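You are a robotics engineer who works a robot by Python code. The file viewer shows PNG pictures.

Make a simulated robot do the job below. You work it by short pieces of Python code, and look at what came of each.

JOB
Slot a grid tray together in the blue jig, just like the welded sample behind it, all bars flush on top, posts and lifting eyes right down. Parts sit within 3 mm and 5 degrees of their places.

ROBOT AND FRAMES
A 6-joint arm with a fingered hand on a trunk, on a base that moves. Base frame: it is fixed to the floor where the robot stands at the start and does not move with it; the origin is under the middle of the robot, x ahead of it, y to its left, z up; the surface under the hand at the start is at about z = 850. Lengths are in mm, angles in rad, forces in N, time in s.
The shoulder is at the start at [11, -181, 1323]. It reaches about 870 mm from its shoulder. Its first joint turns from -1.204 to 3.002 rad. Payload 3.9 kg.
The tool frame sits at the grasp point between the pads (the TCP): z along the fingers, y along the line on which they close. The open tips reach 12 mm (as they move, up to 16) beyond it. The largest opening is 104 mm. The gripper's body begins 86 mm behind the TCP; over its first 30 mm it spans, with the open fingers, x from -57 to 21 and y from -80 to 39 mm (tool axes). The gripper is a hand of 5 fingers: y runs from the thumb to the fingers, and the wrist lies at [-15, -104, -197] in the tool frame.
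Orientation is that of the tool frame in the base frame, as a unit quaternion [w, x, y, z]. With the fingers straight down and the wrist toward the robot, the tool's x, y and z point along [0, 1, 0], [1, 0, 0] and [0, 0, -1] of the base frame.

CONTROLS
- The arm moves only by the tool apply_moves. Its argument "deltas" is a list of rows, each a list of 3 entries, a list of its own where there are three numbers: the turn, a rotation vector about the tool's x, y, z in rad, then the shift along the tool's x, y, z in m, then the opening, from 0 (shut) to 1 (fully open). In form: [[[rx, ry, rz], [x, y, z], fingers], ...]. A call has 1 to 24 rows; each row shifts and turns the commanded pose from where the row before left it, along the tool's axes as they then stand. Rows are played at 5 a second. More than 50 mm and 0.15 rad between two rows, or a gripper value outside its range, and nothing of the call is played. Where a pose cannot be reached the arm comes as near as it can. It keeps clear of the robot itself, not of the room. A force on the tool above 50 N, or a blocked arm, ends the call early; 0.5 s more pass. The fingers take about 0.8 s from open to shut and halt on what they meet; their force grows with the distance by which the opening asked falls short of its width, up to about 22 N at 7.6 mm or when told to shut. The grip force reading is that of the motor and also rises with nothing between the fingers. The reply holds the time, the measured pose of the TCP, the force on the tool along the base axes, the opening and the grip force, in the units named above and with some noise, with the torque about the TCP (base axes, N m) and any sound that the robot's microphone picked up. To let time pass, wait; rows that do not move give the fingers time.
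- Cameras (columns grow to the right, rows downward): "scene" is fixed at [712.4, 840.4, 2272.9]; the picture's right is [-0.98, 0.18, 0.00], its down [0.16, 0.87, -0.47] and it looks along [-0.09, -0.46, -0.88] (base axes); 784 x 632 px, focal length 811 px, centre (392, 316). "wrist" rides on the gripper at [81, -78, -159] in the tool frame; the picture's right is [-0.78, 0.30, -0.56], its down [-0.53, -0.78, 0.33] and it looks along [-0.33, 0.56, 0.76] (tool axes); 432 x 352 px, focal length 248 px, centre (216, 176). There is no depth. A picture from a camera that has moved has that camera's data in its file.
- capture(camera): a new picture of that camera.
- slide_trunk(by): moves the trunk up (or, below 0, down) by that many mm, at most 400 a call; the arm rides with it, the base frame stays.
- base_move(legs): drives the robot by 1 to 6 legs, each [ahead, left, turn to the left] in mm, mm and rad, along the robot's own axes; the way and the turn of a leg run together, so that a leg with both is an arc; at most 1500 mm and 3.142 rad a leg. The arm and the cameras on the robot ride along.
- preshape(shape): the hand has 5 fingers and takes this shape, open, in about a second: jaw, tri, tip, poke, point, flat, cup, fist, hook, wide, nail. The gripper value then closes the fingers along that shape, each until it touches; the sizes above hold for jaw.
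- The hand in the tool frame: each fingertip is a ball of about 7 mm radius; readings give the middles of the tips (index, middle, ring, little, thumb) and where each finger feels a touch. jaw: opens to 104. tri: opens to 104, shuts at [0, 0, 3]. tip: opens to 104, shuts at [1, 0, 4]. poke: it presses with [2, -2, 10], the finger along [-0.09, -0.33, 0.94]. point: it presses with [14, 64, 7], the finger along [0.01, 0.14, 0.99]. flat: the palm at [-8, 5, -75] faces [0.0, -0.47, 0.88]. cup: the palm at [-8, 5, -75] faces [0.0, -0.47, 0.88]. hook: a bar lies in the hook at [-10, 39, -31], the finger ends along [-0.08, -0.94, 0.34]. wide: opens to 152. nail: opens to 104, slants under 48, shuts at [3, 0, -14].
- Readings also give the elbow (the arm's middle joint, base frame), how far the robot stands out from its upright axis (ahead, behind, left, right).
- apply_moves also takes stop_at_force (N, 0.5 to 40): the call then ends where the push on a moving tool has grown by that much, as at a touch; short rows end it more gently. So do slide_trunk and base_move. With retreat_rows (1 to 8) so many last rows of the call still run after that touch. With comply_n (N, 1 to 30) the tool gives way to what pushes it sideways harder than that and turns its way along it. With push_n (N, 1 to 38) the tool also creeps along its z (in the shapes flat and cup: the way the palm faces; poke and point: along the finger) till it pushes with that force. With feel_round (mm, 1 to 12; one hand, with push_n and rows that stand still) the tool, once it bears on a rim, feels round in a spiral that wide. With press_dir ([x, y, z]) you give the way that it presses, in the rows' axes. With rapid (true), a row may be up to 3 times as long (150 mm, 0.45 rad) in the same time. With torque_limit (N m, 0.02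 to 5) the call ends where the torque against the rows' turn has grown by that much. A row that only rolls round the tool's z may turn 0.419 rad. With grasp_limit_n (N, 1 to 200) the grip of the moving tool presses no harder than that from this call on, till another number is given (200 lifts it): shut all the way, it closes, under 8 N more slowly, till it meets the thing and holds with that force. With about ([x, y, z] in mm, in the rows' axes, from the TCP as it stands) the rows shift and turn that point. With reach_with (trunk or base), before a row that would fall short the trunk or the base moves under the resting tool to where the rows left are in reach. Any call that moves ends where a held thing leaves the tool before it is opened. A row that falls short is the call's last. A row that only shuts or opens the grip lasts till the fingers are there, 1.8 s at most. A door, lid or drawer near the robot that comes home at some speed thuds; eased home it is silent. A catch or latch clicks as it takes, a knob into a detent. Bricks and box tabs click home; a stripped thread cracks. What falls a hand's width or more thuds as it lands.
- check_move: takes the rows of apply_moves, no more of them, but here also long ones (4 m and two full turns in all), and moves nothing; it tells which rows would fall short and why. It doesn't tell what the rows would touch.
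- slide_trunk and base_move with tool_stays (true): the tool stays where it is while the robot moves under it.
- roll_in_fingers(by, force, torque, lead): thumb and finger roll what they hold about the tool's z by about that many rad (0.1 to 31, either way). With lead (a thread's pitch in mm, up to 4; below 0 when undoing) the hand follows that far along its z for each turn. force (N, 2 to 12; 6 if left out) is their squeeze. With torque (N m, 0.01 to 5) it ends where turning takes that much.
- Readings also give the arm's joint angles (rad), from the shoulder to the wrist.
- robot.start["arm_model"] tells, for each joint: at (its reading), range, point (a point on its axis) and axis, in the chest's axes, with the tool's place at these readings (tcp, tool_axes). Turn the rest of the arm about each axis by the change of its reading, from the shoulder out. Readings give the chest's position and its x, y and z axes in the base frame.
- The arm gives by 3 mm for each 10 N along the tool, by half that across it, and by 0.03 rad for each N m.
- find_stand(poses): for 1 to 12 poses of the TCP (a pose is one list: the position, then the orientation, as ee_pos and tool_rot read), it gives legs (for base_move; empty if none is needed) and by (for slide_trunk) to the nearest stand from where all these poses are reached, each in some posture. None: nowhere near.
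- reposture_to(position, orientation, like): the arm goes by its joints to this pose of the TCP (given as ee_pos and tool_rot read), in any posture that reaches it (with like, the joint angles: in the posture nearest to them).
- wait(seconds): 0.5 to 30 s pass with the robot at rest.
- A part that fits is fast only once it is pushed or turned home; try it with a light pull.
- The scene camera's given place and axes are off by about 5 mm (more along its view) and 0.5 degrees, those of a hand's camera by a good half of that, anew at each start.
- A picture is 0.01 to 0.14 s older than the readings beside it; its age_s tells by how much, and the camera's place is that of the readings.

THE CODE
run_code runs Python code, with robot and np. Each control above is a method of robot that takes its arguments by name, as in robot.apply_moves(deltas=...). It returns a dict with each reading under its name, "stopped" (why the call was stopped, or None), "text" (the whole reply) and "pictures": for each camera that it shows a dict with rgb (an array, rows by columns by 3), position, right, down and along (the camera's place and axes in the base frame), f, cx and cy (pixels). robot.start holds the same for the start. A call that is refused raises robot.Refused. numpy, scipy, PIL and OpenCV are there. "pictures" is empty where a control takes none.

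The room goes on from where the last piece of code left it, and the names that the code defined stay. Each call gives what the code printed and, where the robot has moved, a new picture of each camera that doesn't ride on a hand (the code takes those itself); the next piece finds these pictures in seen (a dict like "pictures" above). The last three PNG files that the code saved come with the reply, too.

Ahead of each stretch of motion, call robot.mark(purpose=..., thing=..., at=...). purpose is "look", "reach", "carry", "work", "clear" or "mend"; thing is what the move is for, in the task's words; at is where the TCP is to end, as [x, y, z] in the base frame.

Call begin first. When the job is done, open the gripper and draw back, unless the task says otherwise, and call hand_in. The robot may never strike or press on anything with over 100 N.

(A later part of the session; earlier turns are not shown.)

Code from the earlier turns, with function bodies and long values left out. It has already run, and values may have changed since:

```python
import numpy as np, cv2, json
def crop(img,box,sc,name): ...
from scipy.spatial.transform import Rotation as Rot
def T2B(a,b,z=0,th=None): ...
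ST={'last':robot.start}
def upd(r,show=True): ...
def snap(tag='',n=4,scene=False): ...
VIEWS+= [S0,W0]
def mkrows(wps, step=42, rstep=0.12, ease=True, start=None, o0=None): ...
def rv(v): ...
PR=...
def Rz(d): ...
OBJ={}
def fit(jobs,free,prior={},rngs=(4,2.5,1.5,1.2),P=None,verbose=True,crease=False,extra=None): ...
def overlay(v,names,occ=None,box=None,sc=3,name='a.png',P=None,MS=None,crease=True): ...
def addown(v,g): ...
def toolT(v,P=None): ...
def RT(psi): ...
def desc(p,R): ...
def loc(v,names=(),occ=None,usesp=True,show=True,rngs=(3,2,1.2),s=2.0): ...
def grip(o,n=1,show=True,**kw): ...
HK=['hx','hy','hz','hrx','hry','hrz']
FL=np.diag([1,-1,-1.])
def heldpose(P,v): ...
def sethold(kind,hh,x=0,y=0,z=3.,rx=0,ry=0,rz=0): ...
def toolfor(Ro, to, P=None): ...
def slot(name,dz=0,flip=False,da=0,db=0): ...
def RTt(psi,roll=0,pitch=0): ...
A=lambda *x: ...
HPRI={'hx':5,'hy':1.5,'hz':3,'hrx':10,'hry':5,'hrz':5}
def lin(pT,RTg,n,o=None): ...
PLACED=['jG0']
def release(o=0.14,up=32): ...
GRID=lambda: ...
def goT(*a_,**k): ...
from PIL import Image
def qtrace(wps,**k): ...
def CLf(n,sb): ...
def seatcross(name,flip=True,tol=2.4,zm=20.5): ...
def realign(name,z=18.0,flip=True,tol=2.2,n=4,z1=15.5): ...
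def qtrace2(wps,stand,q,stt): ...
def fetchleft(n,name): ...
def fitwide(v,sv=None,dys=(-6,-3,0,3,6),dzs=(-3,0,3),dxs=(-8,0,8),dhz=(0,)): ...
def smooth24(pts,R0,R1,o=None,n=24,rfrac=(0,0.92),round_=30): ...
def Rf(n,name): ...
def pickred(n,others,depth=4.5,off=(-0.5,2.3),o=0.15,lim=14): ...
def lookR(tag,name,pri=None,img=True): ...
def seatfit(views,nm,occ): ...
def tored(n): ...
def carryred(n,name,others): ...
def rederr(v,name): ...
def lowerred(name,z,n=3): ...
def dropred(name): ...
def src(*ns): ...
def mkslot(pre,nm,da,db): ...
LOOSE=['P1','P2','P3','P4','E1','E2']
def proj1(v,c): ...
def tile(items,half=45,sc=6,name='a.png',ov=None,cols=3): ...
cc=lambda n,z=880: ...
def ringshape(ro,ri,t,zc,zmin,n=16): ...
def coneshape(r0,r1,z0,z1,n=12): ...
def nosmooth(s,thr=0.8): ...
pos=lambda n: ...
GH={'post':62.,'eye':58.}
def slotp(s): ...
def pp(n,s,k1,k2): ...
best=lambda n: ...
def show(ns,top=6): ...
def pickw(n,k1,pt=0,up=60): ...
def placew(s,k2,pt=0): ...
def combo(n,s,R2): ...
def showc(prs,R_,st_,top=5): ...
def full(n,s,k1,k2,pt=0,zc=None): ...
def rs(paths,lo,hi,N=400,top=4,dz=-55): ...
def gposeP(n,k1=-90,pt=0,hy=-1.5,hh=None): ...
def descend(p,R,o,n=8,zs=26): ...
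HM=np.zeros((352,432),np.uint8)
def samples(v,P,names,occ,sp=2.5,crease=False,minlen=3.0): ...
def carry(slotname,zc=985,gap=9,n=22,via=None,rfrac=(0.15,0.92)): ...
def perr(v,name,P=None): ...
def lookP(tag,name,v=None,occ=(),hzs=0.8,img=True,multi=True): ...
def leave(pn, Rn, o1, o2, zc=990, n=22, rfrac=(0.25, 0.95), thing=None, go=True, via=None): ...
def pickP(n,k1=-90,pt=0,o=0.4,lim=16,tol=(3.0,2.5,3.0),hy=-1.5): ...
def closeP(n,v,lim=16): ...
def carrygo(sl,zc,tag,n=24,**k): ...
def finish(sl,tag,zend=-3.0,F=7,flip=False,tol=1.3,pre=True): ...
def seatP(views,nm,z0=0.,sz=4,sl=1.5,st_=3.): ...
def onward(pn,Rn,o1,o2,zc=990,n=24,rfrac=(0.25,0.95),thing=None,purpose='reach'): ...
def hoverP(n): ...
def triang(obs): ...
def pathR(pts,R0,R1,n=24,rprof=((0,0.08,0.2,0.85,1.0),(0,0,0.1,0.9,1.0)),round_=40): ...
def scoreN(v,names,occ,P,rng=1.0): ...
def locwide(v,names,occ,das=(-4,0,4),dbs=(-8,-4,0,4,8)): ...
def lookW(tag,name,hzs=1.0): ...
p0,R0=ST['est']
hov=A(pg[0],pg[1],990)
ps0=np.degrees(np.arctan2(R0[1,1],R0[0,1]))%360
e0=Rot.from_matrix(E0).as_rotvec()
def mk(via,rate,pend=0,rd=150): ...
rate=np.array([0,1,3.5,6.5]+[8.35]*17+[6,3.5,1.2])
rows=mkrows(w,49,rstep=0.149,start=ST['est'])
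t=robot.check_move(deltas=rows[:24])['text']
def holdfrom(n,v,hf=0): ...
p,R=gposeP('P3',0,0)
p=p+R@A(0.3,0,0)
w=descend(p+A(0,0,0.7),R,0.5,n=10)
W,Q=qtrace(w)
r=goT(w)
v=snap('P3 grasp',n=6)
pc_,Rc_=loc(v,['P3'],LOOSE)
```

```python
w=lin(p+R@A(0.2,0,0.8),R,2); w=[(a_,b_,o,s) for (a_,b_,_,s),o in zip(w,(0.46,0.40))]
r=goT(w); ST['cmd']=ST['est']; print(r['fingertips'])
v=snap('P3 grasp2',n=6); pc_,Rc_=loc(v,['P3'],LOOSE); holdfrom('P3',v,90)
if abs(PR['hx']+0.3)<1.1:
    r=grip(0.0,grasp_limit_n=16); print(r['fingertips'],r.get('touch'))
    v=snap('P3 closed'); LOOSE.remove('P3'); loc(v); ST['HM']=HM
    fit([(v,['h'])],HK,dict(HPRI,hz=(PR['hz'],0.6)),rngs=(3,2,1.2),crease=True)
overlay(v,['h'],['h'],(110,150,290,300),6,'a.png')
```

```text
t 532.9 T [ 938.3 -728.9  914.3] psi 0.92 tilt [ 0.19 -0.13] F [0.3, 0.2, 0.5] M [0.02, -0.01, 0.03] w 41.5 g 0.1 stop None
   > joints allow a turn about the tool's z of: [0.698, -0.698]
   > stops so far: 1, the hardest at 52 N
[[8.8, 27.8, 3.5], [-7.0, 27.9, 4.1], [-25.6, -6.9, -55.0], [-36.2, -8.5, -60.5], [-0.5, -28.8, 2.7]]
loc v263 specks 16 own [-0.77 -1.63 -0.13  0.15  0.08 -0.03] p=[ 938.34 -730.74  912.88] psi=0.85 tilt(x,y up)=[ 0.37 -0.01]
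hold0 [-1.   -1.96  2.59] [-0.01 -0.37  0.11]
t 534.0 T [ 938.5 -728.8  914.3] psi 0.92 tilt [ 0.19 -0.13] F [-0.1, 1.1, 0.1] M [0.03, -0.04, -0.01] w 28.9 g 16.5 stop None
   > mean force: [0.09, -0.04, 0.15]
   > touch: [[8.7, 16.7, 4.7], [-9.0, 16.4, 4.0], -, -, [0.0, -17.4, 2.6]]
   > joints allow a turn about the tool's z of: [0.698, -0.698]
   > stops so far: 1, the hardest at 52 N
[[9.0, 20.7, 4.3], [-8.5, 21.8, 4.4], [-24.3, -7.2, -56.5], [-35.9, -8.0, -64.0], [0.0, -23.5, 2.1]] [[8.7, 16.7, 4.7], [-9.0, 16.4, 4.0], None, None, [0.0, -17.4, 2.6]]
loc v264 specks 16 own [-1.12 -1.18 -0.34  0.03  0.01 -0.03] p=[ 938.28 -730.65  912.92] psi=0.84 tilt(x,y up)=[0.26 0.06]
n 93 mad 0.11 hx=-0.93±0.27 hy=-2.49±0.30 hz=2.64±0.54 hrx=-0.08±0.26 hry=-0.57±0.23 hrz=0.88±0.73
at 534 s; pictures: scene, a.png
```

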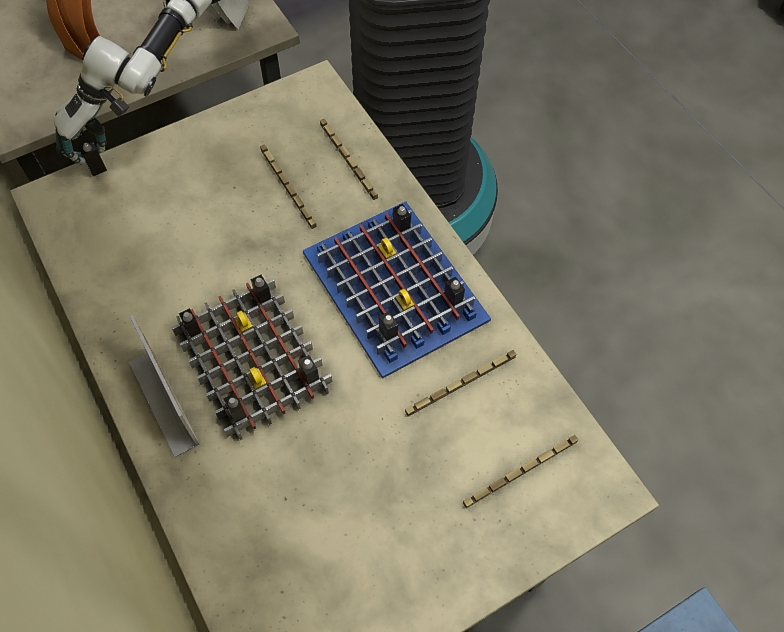

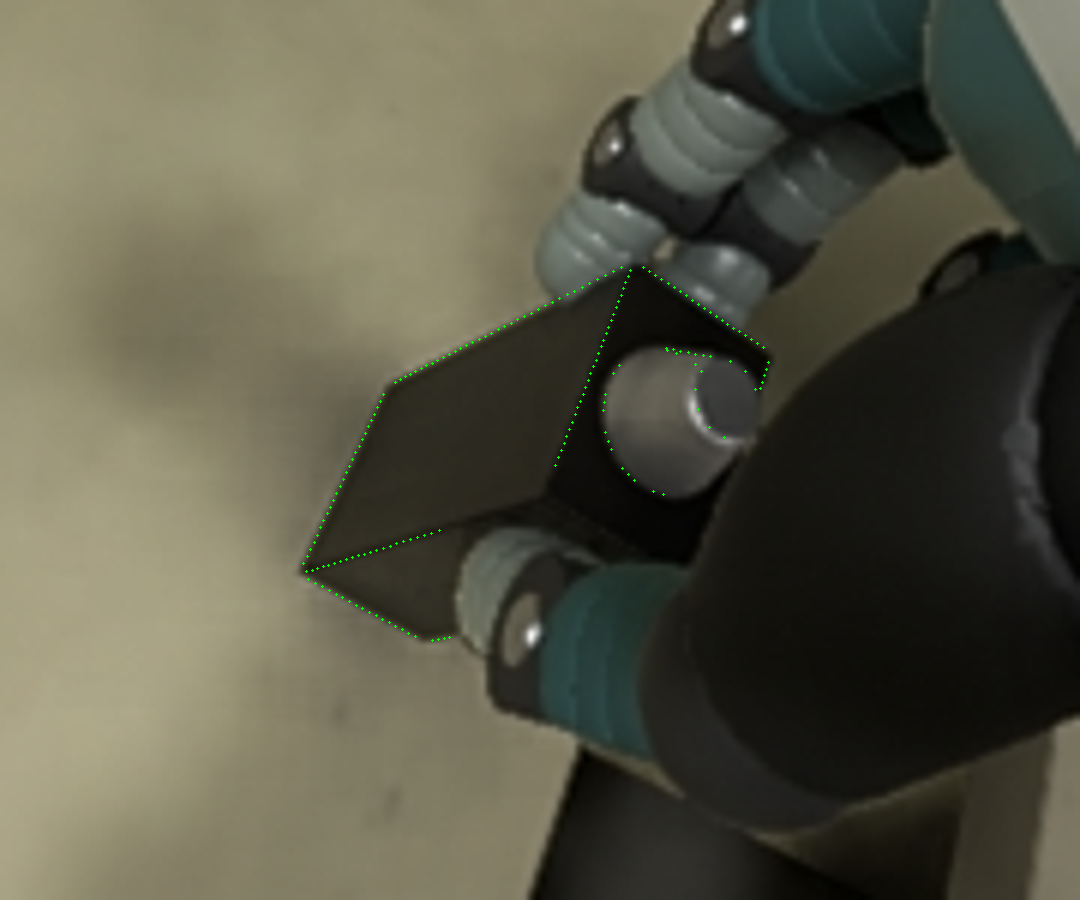

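```python
p0,R0=ST['est']
FLIP=[f for f in (False,True) if toolfor(*slot('jPc',0,f))[1][1,1]>0.9][0]
p1,R1=toolfor(*slot('jPc',PR['H']+11,FLIP)); print(FLIP,desc(p1,R1))
u=p1-p0; u[2]=0; u/=np.linalg.norm(u)
w=pathR([p0,A(p0[0],p0[1],980),A(p1[0],p1[1],983)-u*12,p1],R0,R1,rprof=((0,0.15,0.3,0.8,0.92,1.0),(0,0,0.1,0.88,0.98,1.0)))
W,Q=qtrace(w); rows=mkrows(w,49,start=ST['est']); print(len(rows))
if W>0.2 and len(rows)<=24:
    robot.mark(purpose='carry',thing='post',at=T2B(*toolfor(*slot('jPc',0,FLIP))[0]).tolist())
    r=goT(w,step=49); print(r['fingertips'],r.get('touch')); ST['cmd']=ST['est']
    v=lookW('P3 over','jPc',hzs=0.8)
    sv=snap('s',scene=True,n=6); g='v%d'%(len(VIEWS)-1); addown(sv,g); sv['piv_'+g]=A(520,-154,885); sv['twin']=v; G=GRID()
    fit([(sv,G,G+['h'])],[g+'a',g+'b',g+'y'],{g+'a':1,g+'b':1,g+'y':0.1},rngs=(1.5,1.0),crease=True,verbose=False)
    u=proj1(sv,heldpose(PR,v)[1]+A(0,0,30)).astype(int); overlay(sv,G+['h'],G+['h'],(u[0]-40,u[1]-40,u[0]+40,u[1]+40),10,'s.png')
```

```text
True p=[ 594.33 -251.15  965.63] psi=91.13 tilt(x,y up)=[ 0.57 -0.08]
margin 0.47 q1max 1.13 maxstep 0.1 rows 24 end q [ 1.06  0.14  0.    0.82  0.39 -1.29 -0.51]
24
t 539.9 T [ 595.8 -247.6  966.2] psi 91.04 tilt [ 0.57 -0.59] F [-0.8, -0.6, -2.0] M [0.03, 0.03, 0.01] w 27.4 g 15.8 stop None
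   > touch: [[8.2, 15.4, 3.5], [-8.4, 15.6, 3.8], -, -, [1.6, -17.4, 3.7]]
   > joints allow a turn about the tool's z of: [1.396, -0.175]
   > stops so far: 1, the hardest at 52 N
[[9.0, 20.7, 4.3], [-8.1, 20.4, 4.4], [-24.6, -4.1, -67.1], [-36.6, -6.2, -70.7], [1.3, -22.0, 2.9]] [[8.2, 15.4, 3.5], [-8.4, 15.6, 3.8], None, None, [1.6, -17.4, 3.7]]
[(1595, [1.2, 1.0, 0.1]), (1558, [1.0, 0.9, 0.5]), (1058, [-4.4, 1.0, 0.0]), (1021, [1.3, -4.5, 0.3]), (937, [-4.4, 1.3, 2.3]), (647, [-4.5, -4.8, 0.3])]
p=[ 596.78 -245.62  964.71] psi=91.10 tilt(x,y up)=[ 0.62 -0.35] [ 1.24  0.97  0.11  0.14 -0.08 -0.04]
n 87 mad 0.109 hx=-0.64±0.35 hy=-2.77±0.39 hz=2.76±0.68 hrx=0.44±0.40 hry=0.49±0.34 hrz=1.50±0.91
 foot err a,b [1.03 4.39] foot above grid top 10.0 rot about a,b,z [-0.81  1.1  -0.64]
at 540 s; pictures: scene, w.png, s.png
```

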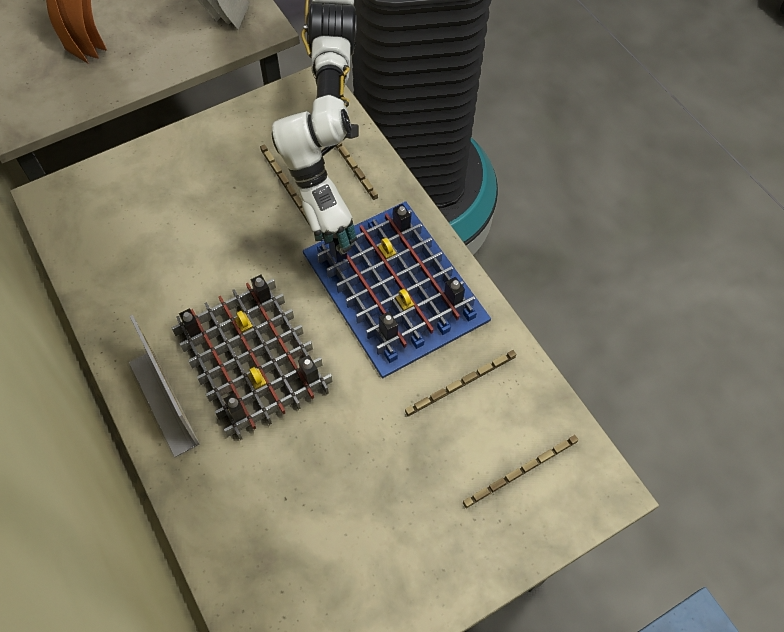

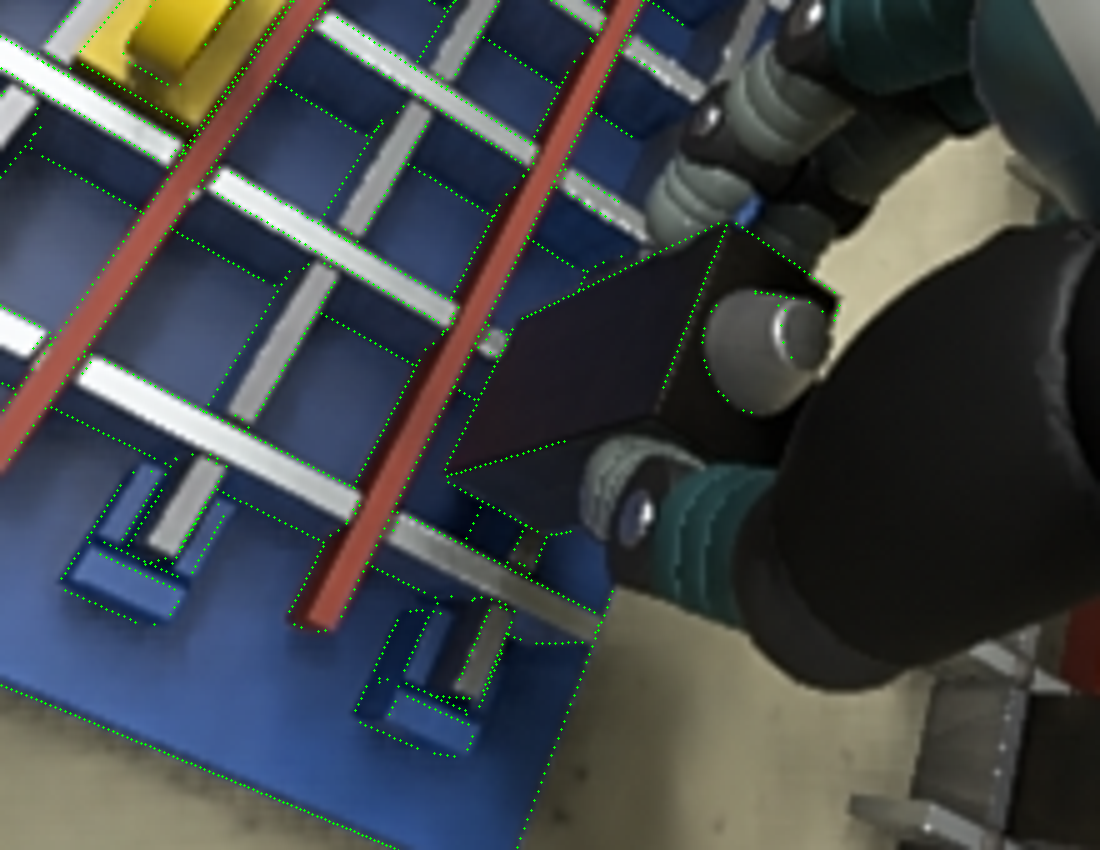

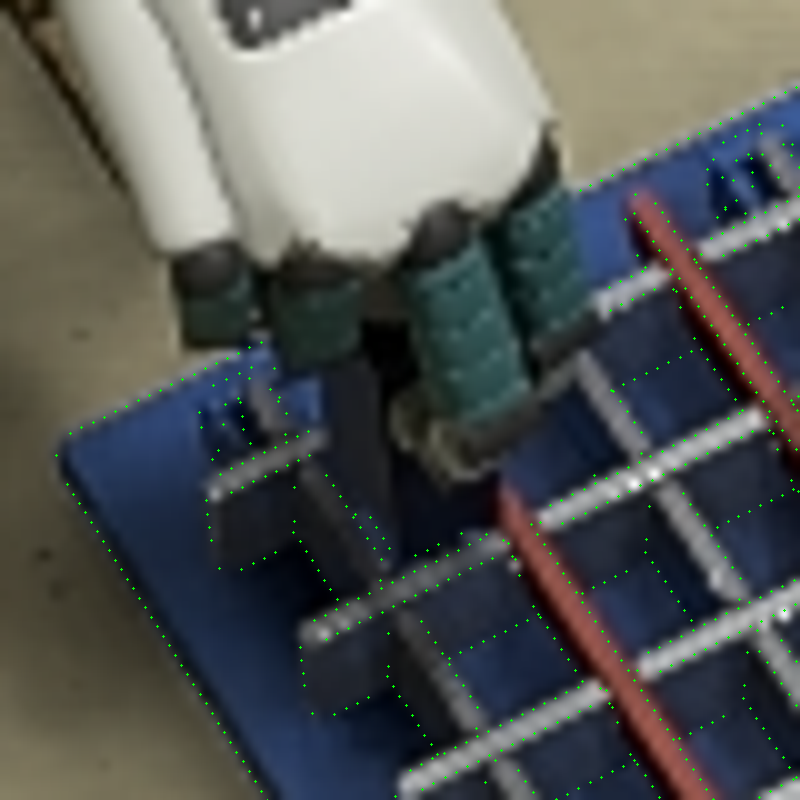

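```python
p1,R1=toolfor(*slot('jPc',PR['H']+3,FLIP)); p2,R2=toolfor(*slot('jPc',-3.0,FLIP))
r=goT(lin(p1,R1,4)+[(p2,R2,None,4)],stop_at_force=7); ST['cmd']=ST['est']; print(r['fingertips'],r.get('touch'))
v=lookW('P3 in','jPc')
```

```text
t 542.8 T [ 593.4 -255.7  925.2] psi 91.62 tilt [-0.31  0.41] F [0.3, -0.6, 3.7] M [0.02, 0.0, 0.0] w 27.8 g 16.0 stop None
   > touch: [[7.7, 17.1, 3.5], [-8.4, 15.7, 4.2], -, -, [-0.1, -17.2, 2.7]]
   > joints allow a turn about the tool's z of: [1.571, -0.175]
   > stops so far: 1, the hardest at 52 N
[[9.0, 20.7, 4.3], [-8.1, 20.4, 4.4], [-24.6, -4.1, -67.1], [-36.6, -6.2, -70.7], [-0.9, -21.4, 3.1]] [[7.7, 17.1, 3.5], [-8.4, 15.7, 4.2], None, None, [-0.1, -17.2, 2.7]]
[(1543, [0.6, 1.3, 0.7]), (1541, [0.5, 1.2, 0.7]), (1092, [-4.9, 1.2, 0.8]), (1091, [-4.9, 1.3, 0.7]), (965, [0.7, -3.8, 0.6]), (699, [-4.9, -3.8, 0.8])]
p=[ 593.58 -252.08  925.62] psi=91.61 tilt(x,y up)=[-0.39  0.41] [ 0.59  1.25  0.65 -0.03 -0.07 -0.08]
n 62 mad 0.128 hx=-1.25±0.42 hy=-2.90±0.51 hz=2.55±0.83 hrx=2.37±0.75 hry=2.50±0.36 hrz=0.31±0.99
 foot err a,b [-2.46 -3.38] foot above grid top -28.85 rot about a,b,z [-2.    2.08  1.05]
at 543 s; pictures: scene, w.png
```

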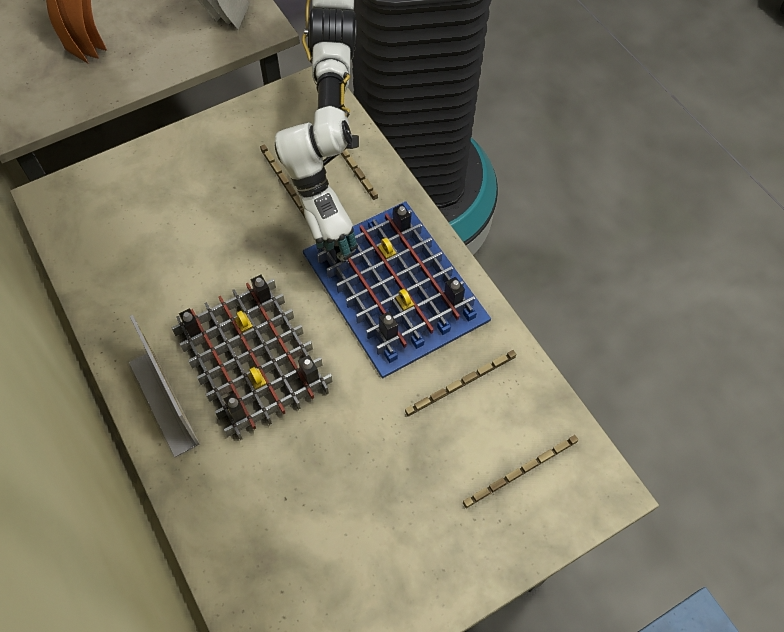

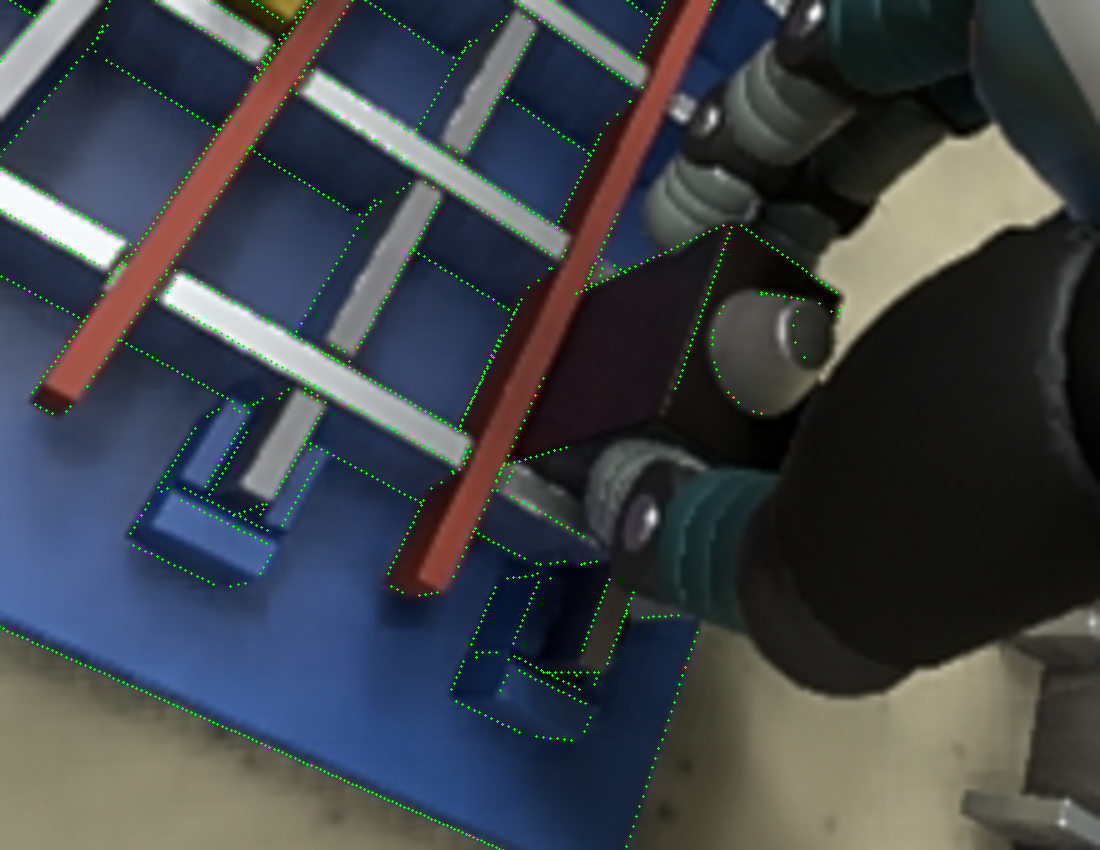

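```python
p,R=release(0.48)
G=GRID(); v=snap('P3 free',n=8); locwide(v,G,G+['jPc'],das=(0.5,),dbs=(1.2,)); v['mask']=HM
k=seatP([v],'jPc'); PLACED.append('jPc'); vP3=v
overlay(v,G+['jPc'],G+['jPc'],(110,160,270,300),7,'w.png')
```

```text
t 545.1 T [ 594.1 -255.   925.3] psi 91.62 tilt [-0.38  0.16] F [-0.1, -1.3, -1.2] M [0.03, 0.01, 0.03] w 50.4 g 0.1 stop None
   > mean force: [-0.01, -0.05, 0.15]
   > joints allow a turn about the tool's z of: [1.571, -0.175]
   > stops so far: 1, the hardest at 52 N
[[8.6, 32.2, 3.8], [-7.9, 32.1, 4.3], [-24.4, -8.3, -57.3], [-35.7, -7.4, -62.3], [-0.5, -33.4, 3.2]]
[(1538, [0.5, 1.9, -0.5])]
p=[ 593.39 -251.53  926.16] psi=91.56 tilt(x,y up)=[-0.37  0.28] [ 0.46  1.87 -0.49  0.04 -0.1  -0.09]
n 52 mad 0.144 qjPca=-0.41±0.78 qjPcb=0.09±0.65 qjPcz=-0.99±1.45 qjPcp=0.68±0.70 qjPcr=0.21±0.72 qjPcy=0.37±1.11
at 545 s; pictures: scene, w.png
```

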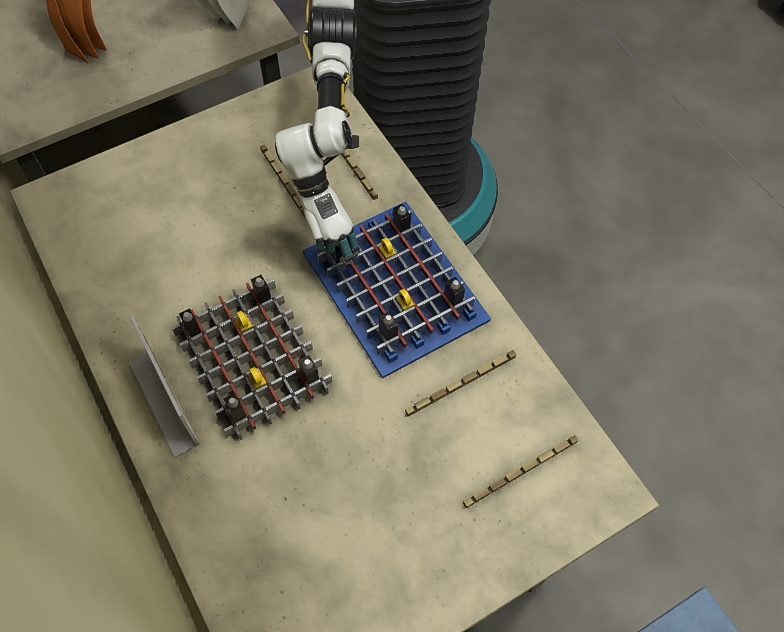

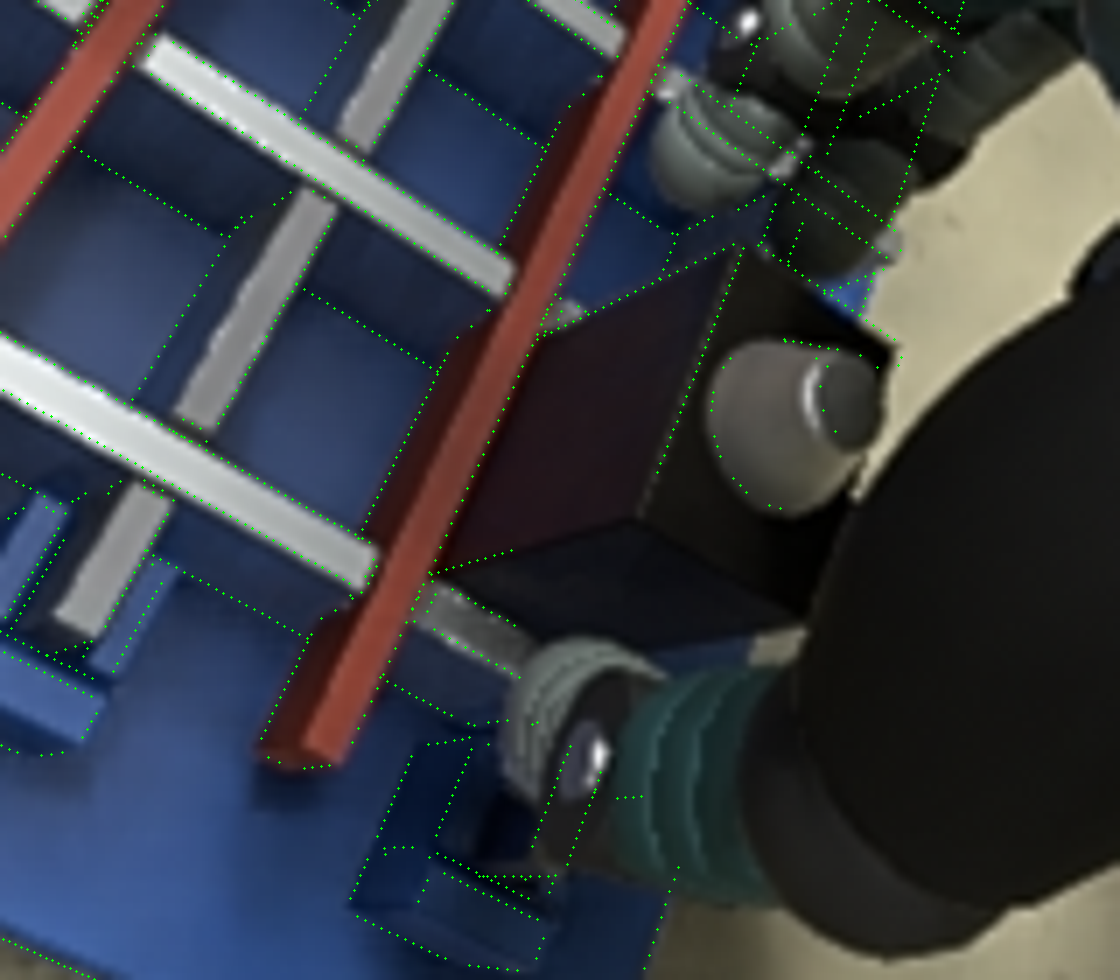

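```python
ST['est']=ST['cmd']; p0,R0=ST['est']; pe=A(610,-420,1030); Re=RT(80)
w=smooth24([p0,A(p0[0],p0[1],1005),pe],R0,Re,None,n=14,rfrac=(0.35,1.0),round_=35)
w=[(p_,R_,0.48 if i<6 else 0.8,s) for i,(p_,R_,o,s) in enumerate(w)]
W,Q=qtrace(w); print(np.array([x[0] for x in w]).round().T)
if W>0.15:
    robot.mark(purpose='clear',thing='post',at=T2B(*pe).tolist())
    r=goT(w)
    G=GRID(); vf=snap('final',n=10); locwide(vf,G,G,das=(-3,1),dbs=(-3,1,4))
    Image.fromarray(vf['rgb']).resize((1296,1056),Image.BICUBIC).save('a.png')
    sf=snap('s final',scene=True,n=10); g='v%d'%(len(VIEWS)-1); addown(sf,g); sf['piv_'+g]=A(520,-154,885); sf['mask']=np.zeros((632,784),np.uint8)
    fit([(sf,G,G)],[g+'a',g+'b',g+'y'],{g+'a':1,g+'b':1,g+'y':0.1},rngs=(1.5,1.0),crease=True)
    crop(sf['rgb'],(160,190,510,450),4,'b.png')
```

```text
margin 0.32 q1max 0.49 maxstep 0.14 rows 14 end q [ 0.6   0.49  0.    1.78  0.62 -1.69 -0.06]
[[ 595.  595.  595.  595.  595.  597.  599.  601.  603.  605.  607.  609.
   610.  610.]
 [-251. -251. -251. -251. -259. -278. -300. -323. -346. -368. -390. -406.
  -416. -420.]
 [ 926.  937.  953.  975.  996. 1008. 1012. 1016. 1019. 1022. 1026. 1028.
  1029. 1030.]]
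t 548.9 T [ 610.5 -422.  1028.9] psi 80.17 tilt [ 0.01 -0.11] F [1.2, 0.1, -0.6] M [0.01, 0.0, 0.03] w 82.3 g 0.1 stop None
   > joints allow a turn about the tool's z of: [1.745, -1.047]
   > stops so far: 1, the hardest at 52 N
[(1103, [0.9, 0.3, -0.1]), (1103, [0.9, 0.3, -0.0]), (764, [-4.9, 0.4, 3.3]), (659, [1.1, 9.0, 2.7]), (579, [-5.5, 5.5, 2.9]), (573, [-4.5, -1.5, 10.3])]
p=[ 609.64 -421.15 1029.95] psi=80.21 tilt(x,y up)=[ 0.07 -0.  ] [ 0.95  0.26 -0.08  0.01 -0.04  0.01]
n 1541 mad 0.132 v270a=-0.00±0.07 v270b=-0.49±0.09 v270y=0.00±0.04
at 549 s; pictures: scene, a.png, b.png
```

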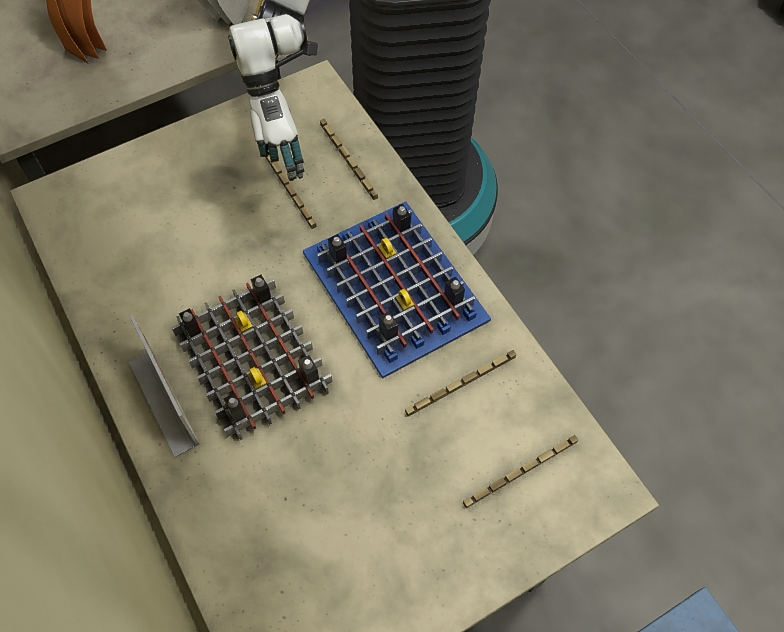

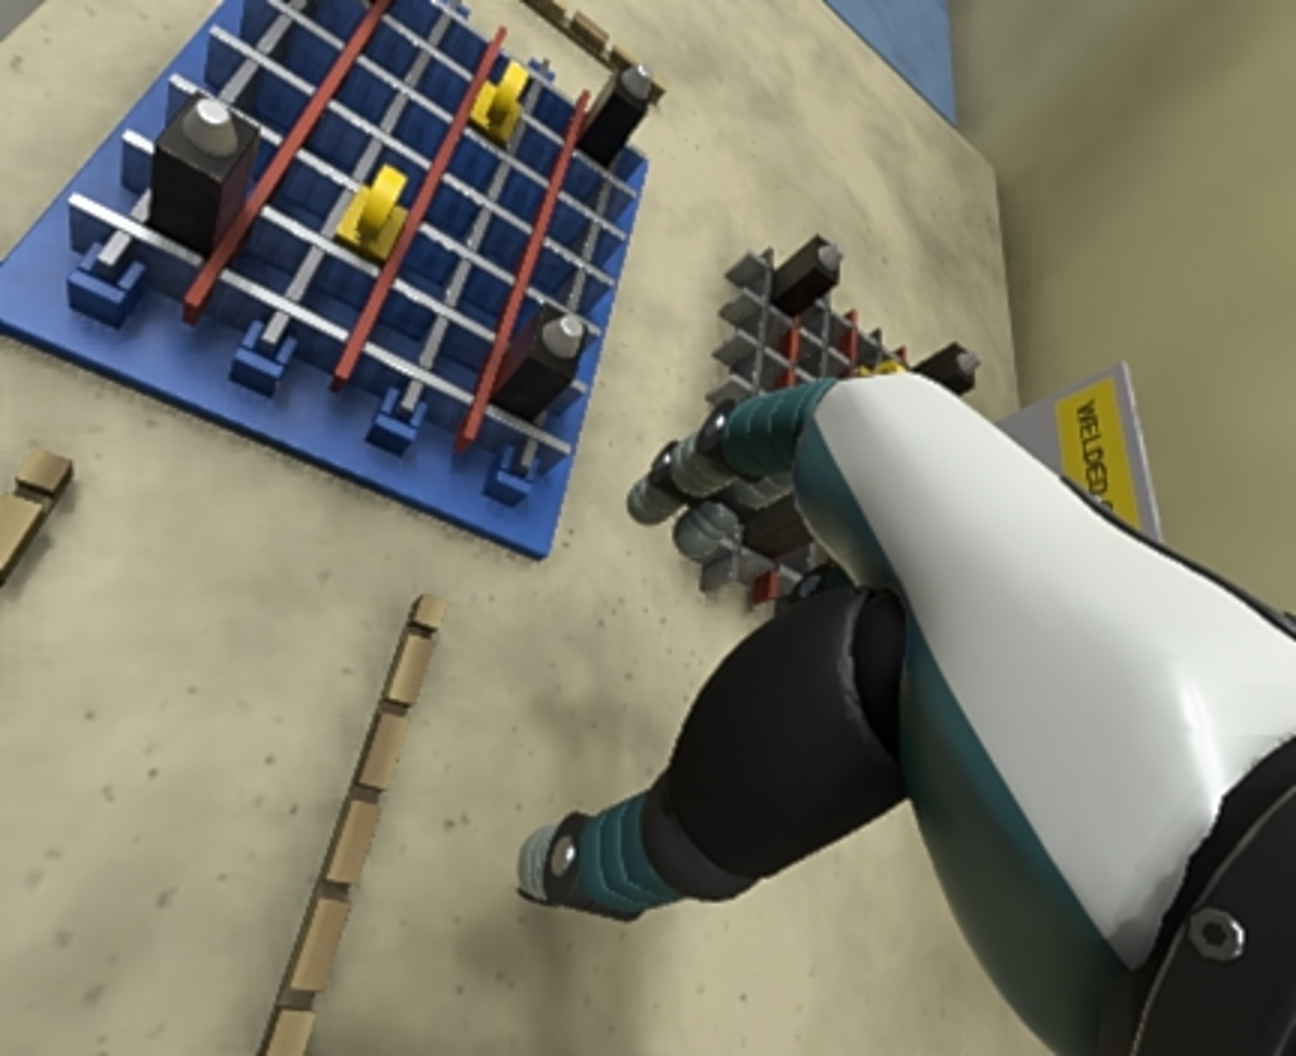

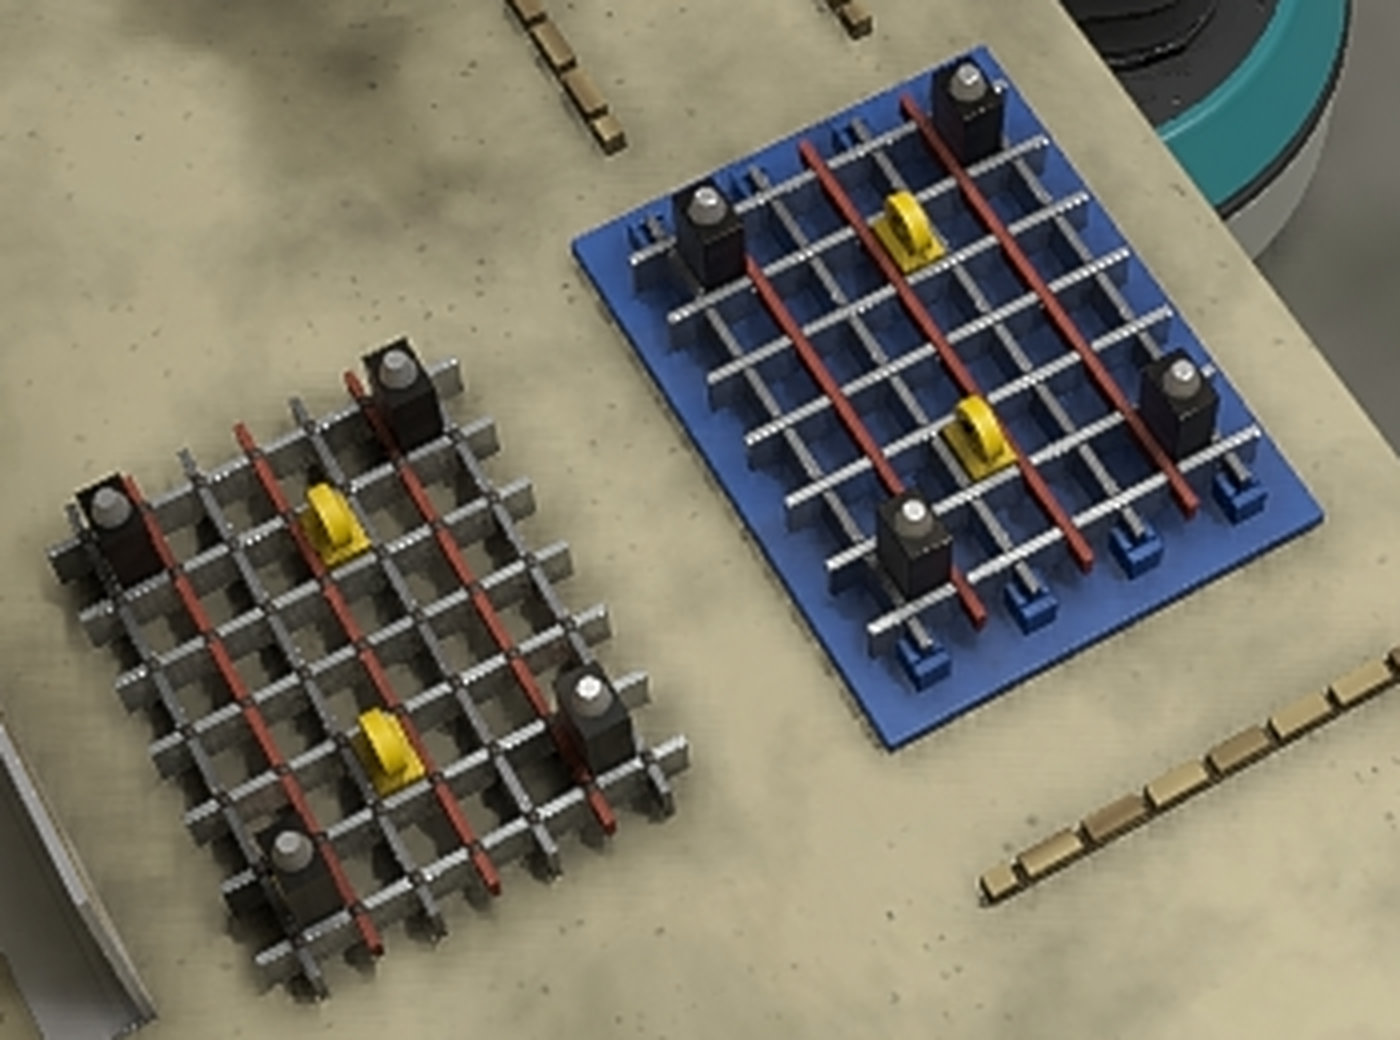

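```python
tags={}
for i,x in enumerate(VIEWS):
    if x['cam']=='wrist': tags[x['tag']]=x
base_=[vf,sf]
extra={'jPa':['P3 over','P3 free'],'jPb':['P2 over','E2 over','P3 over','P4 free'],'jPc':['P3 free'],'jPd':['P4 over','E2 over','P3 over','E1 over'],'jEa':['P4 over','E2 over','P3 over'],'jEb':['P2 over','P3 over','P3 free']}
for nm,ts in extra.items():
    print(nm,end=' '); seatP(base_+[tags[t] for t in ts],nm,sz=8,sl=3,st_=5)
bv=base_+[tags[t] for t in ('P2 over','P3 over','E2 over','P4 over')]
for nm in [n for n in PLACED if OBJ[n][0] not in('post','eye')]:
    k='q'+nm; PR.update({k+x:0. for x in ('a','b','z','p')})
    OBJ[k]=(OBJ[nm][0],lambda P,v_,nm=nm,k=k: (lambda Rt:(Rt[0]@rv(np.radians([0,P[k+'p'],0])),Rt[1]+A(P[k+'a'],P[k+'b'],P[k+'z'])))(OBJ[nm][1](P,v_)))
    fit([(x,[k],[o for o in GRID() if o!=nm]+[k]) for x in bv],[k+x for x in ('a','b','z','p')],{k+'a':(0,2),k+'b':(0,2),k+'z':(0,4),k+'p':(0,2)},rngs=(2,1.5,1),crease=True,verbose=False)
    print(nm,[round(float(PR[k+x]),2) for x in 'abzp'])
s0=robot.start['pictures']['scene']['rgb']
Image.fromarray(np.hstack([s0,sf['rgb']])).save('a.png')
```

```text
jPa n 227 mad 0.246 qjPaa=1.66±0.39 qjPab=0.14±0.48 qjPaz=0.13±0.41 qjPap=-0.67±0.31 qjPar=0.25±0.39 qjPay=-0.52±0.34
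jPb n 152 mad 0.207 qjPba=0.21±0.54 qjPbb=0.07±0.51 qjPbz=-0.63±0.23 qjPbp=0.44±0.50 qjPbr=0.49±0.41 qjPby=0.23±0.59
jPc n 109 mad 0.155 qjPca=-0.59±0.67 qjPcb=-0.01±0.60 qjPcz=-0.09±0.60 qjPcp=0.35±0.59 qjPcr=0.53±0.54 qjPcy=-0.28±0.86
jPd n 301 mad 0.211 qjPda=0.44±0.25 qjPdb=0.56±0.31 qjPdz=-0.35±0.19 qjPdp=-0.52±0.22 qjPdr=0.07±0.30 qjPdy=0.36±0.54
jEa n 157 mad 0.153 qjEaa=-0.46±0.34 qjEab=0.52±0.47 qjEaz=0.07±0.34 qjEap=-0.14±0.45 qjEar=-0.05±0.62 qjEay=-0.18±0.56
jEb n 240 mad 0.187 qjEba=-0.47±0.20 qjEbb=0.50±0.49 qjEbz=0.73±0.46 qjEbp=0.04±0.28 qjEbr=0.02±0.68 qjEby=0.12±0.37
jG0 [-0.01, 0.01, 0.02, -0.02]
jG1 [-0.06, 0.2, 0.1, -0.12]
jG3 [-0.09, 0.27, -0.13, -0.05]
jG2 [0.09, 0.18, -0.02, -0.06]
jC6 [-0.1, -0.23, -0.08, -0.02]
jC5 [0.26, -0.08, 0.03, 0.07]
jC4 [0.02, 0.29, 0.12, -0.02]
jC3 [0.08, -0.13, 0.09, -0.04]
jC2 [0.12, -0.0, -0.06, -0.06]
jC1 [0.13, 0.13, -0.0, -0.08]
jC0 [-0.19, -0.09, 0.01, -0.25]
jR2 [-0.16, 0.1, 0.32, 0.0]
jR1 [0.01, -0.21, -0.26, 0.17]
jR0 [0.16, -0.57, 0.15, 0.05]
at 549 s; pictures: a.png
```

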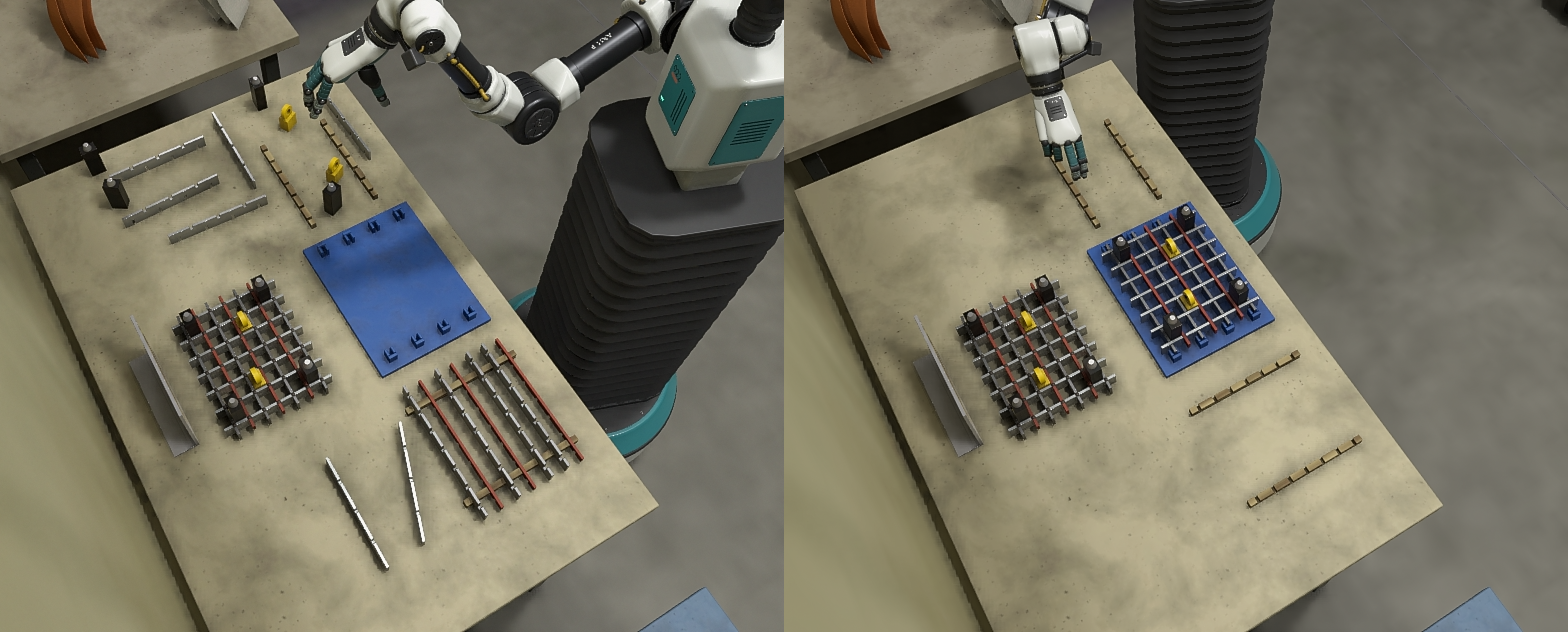

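Request:
hand_in()

```text
Handed in.
```

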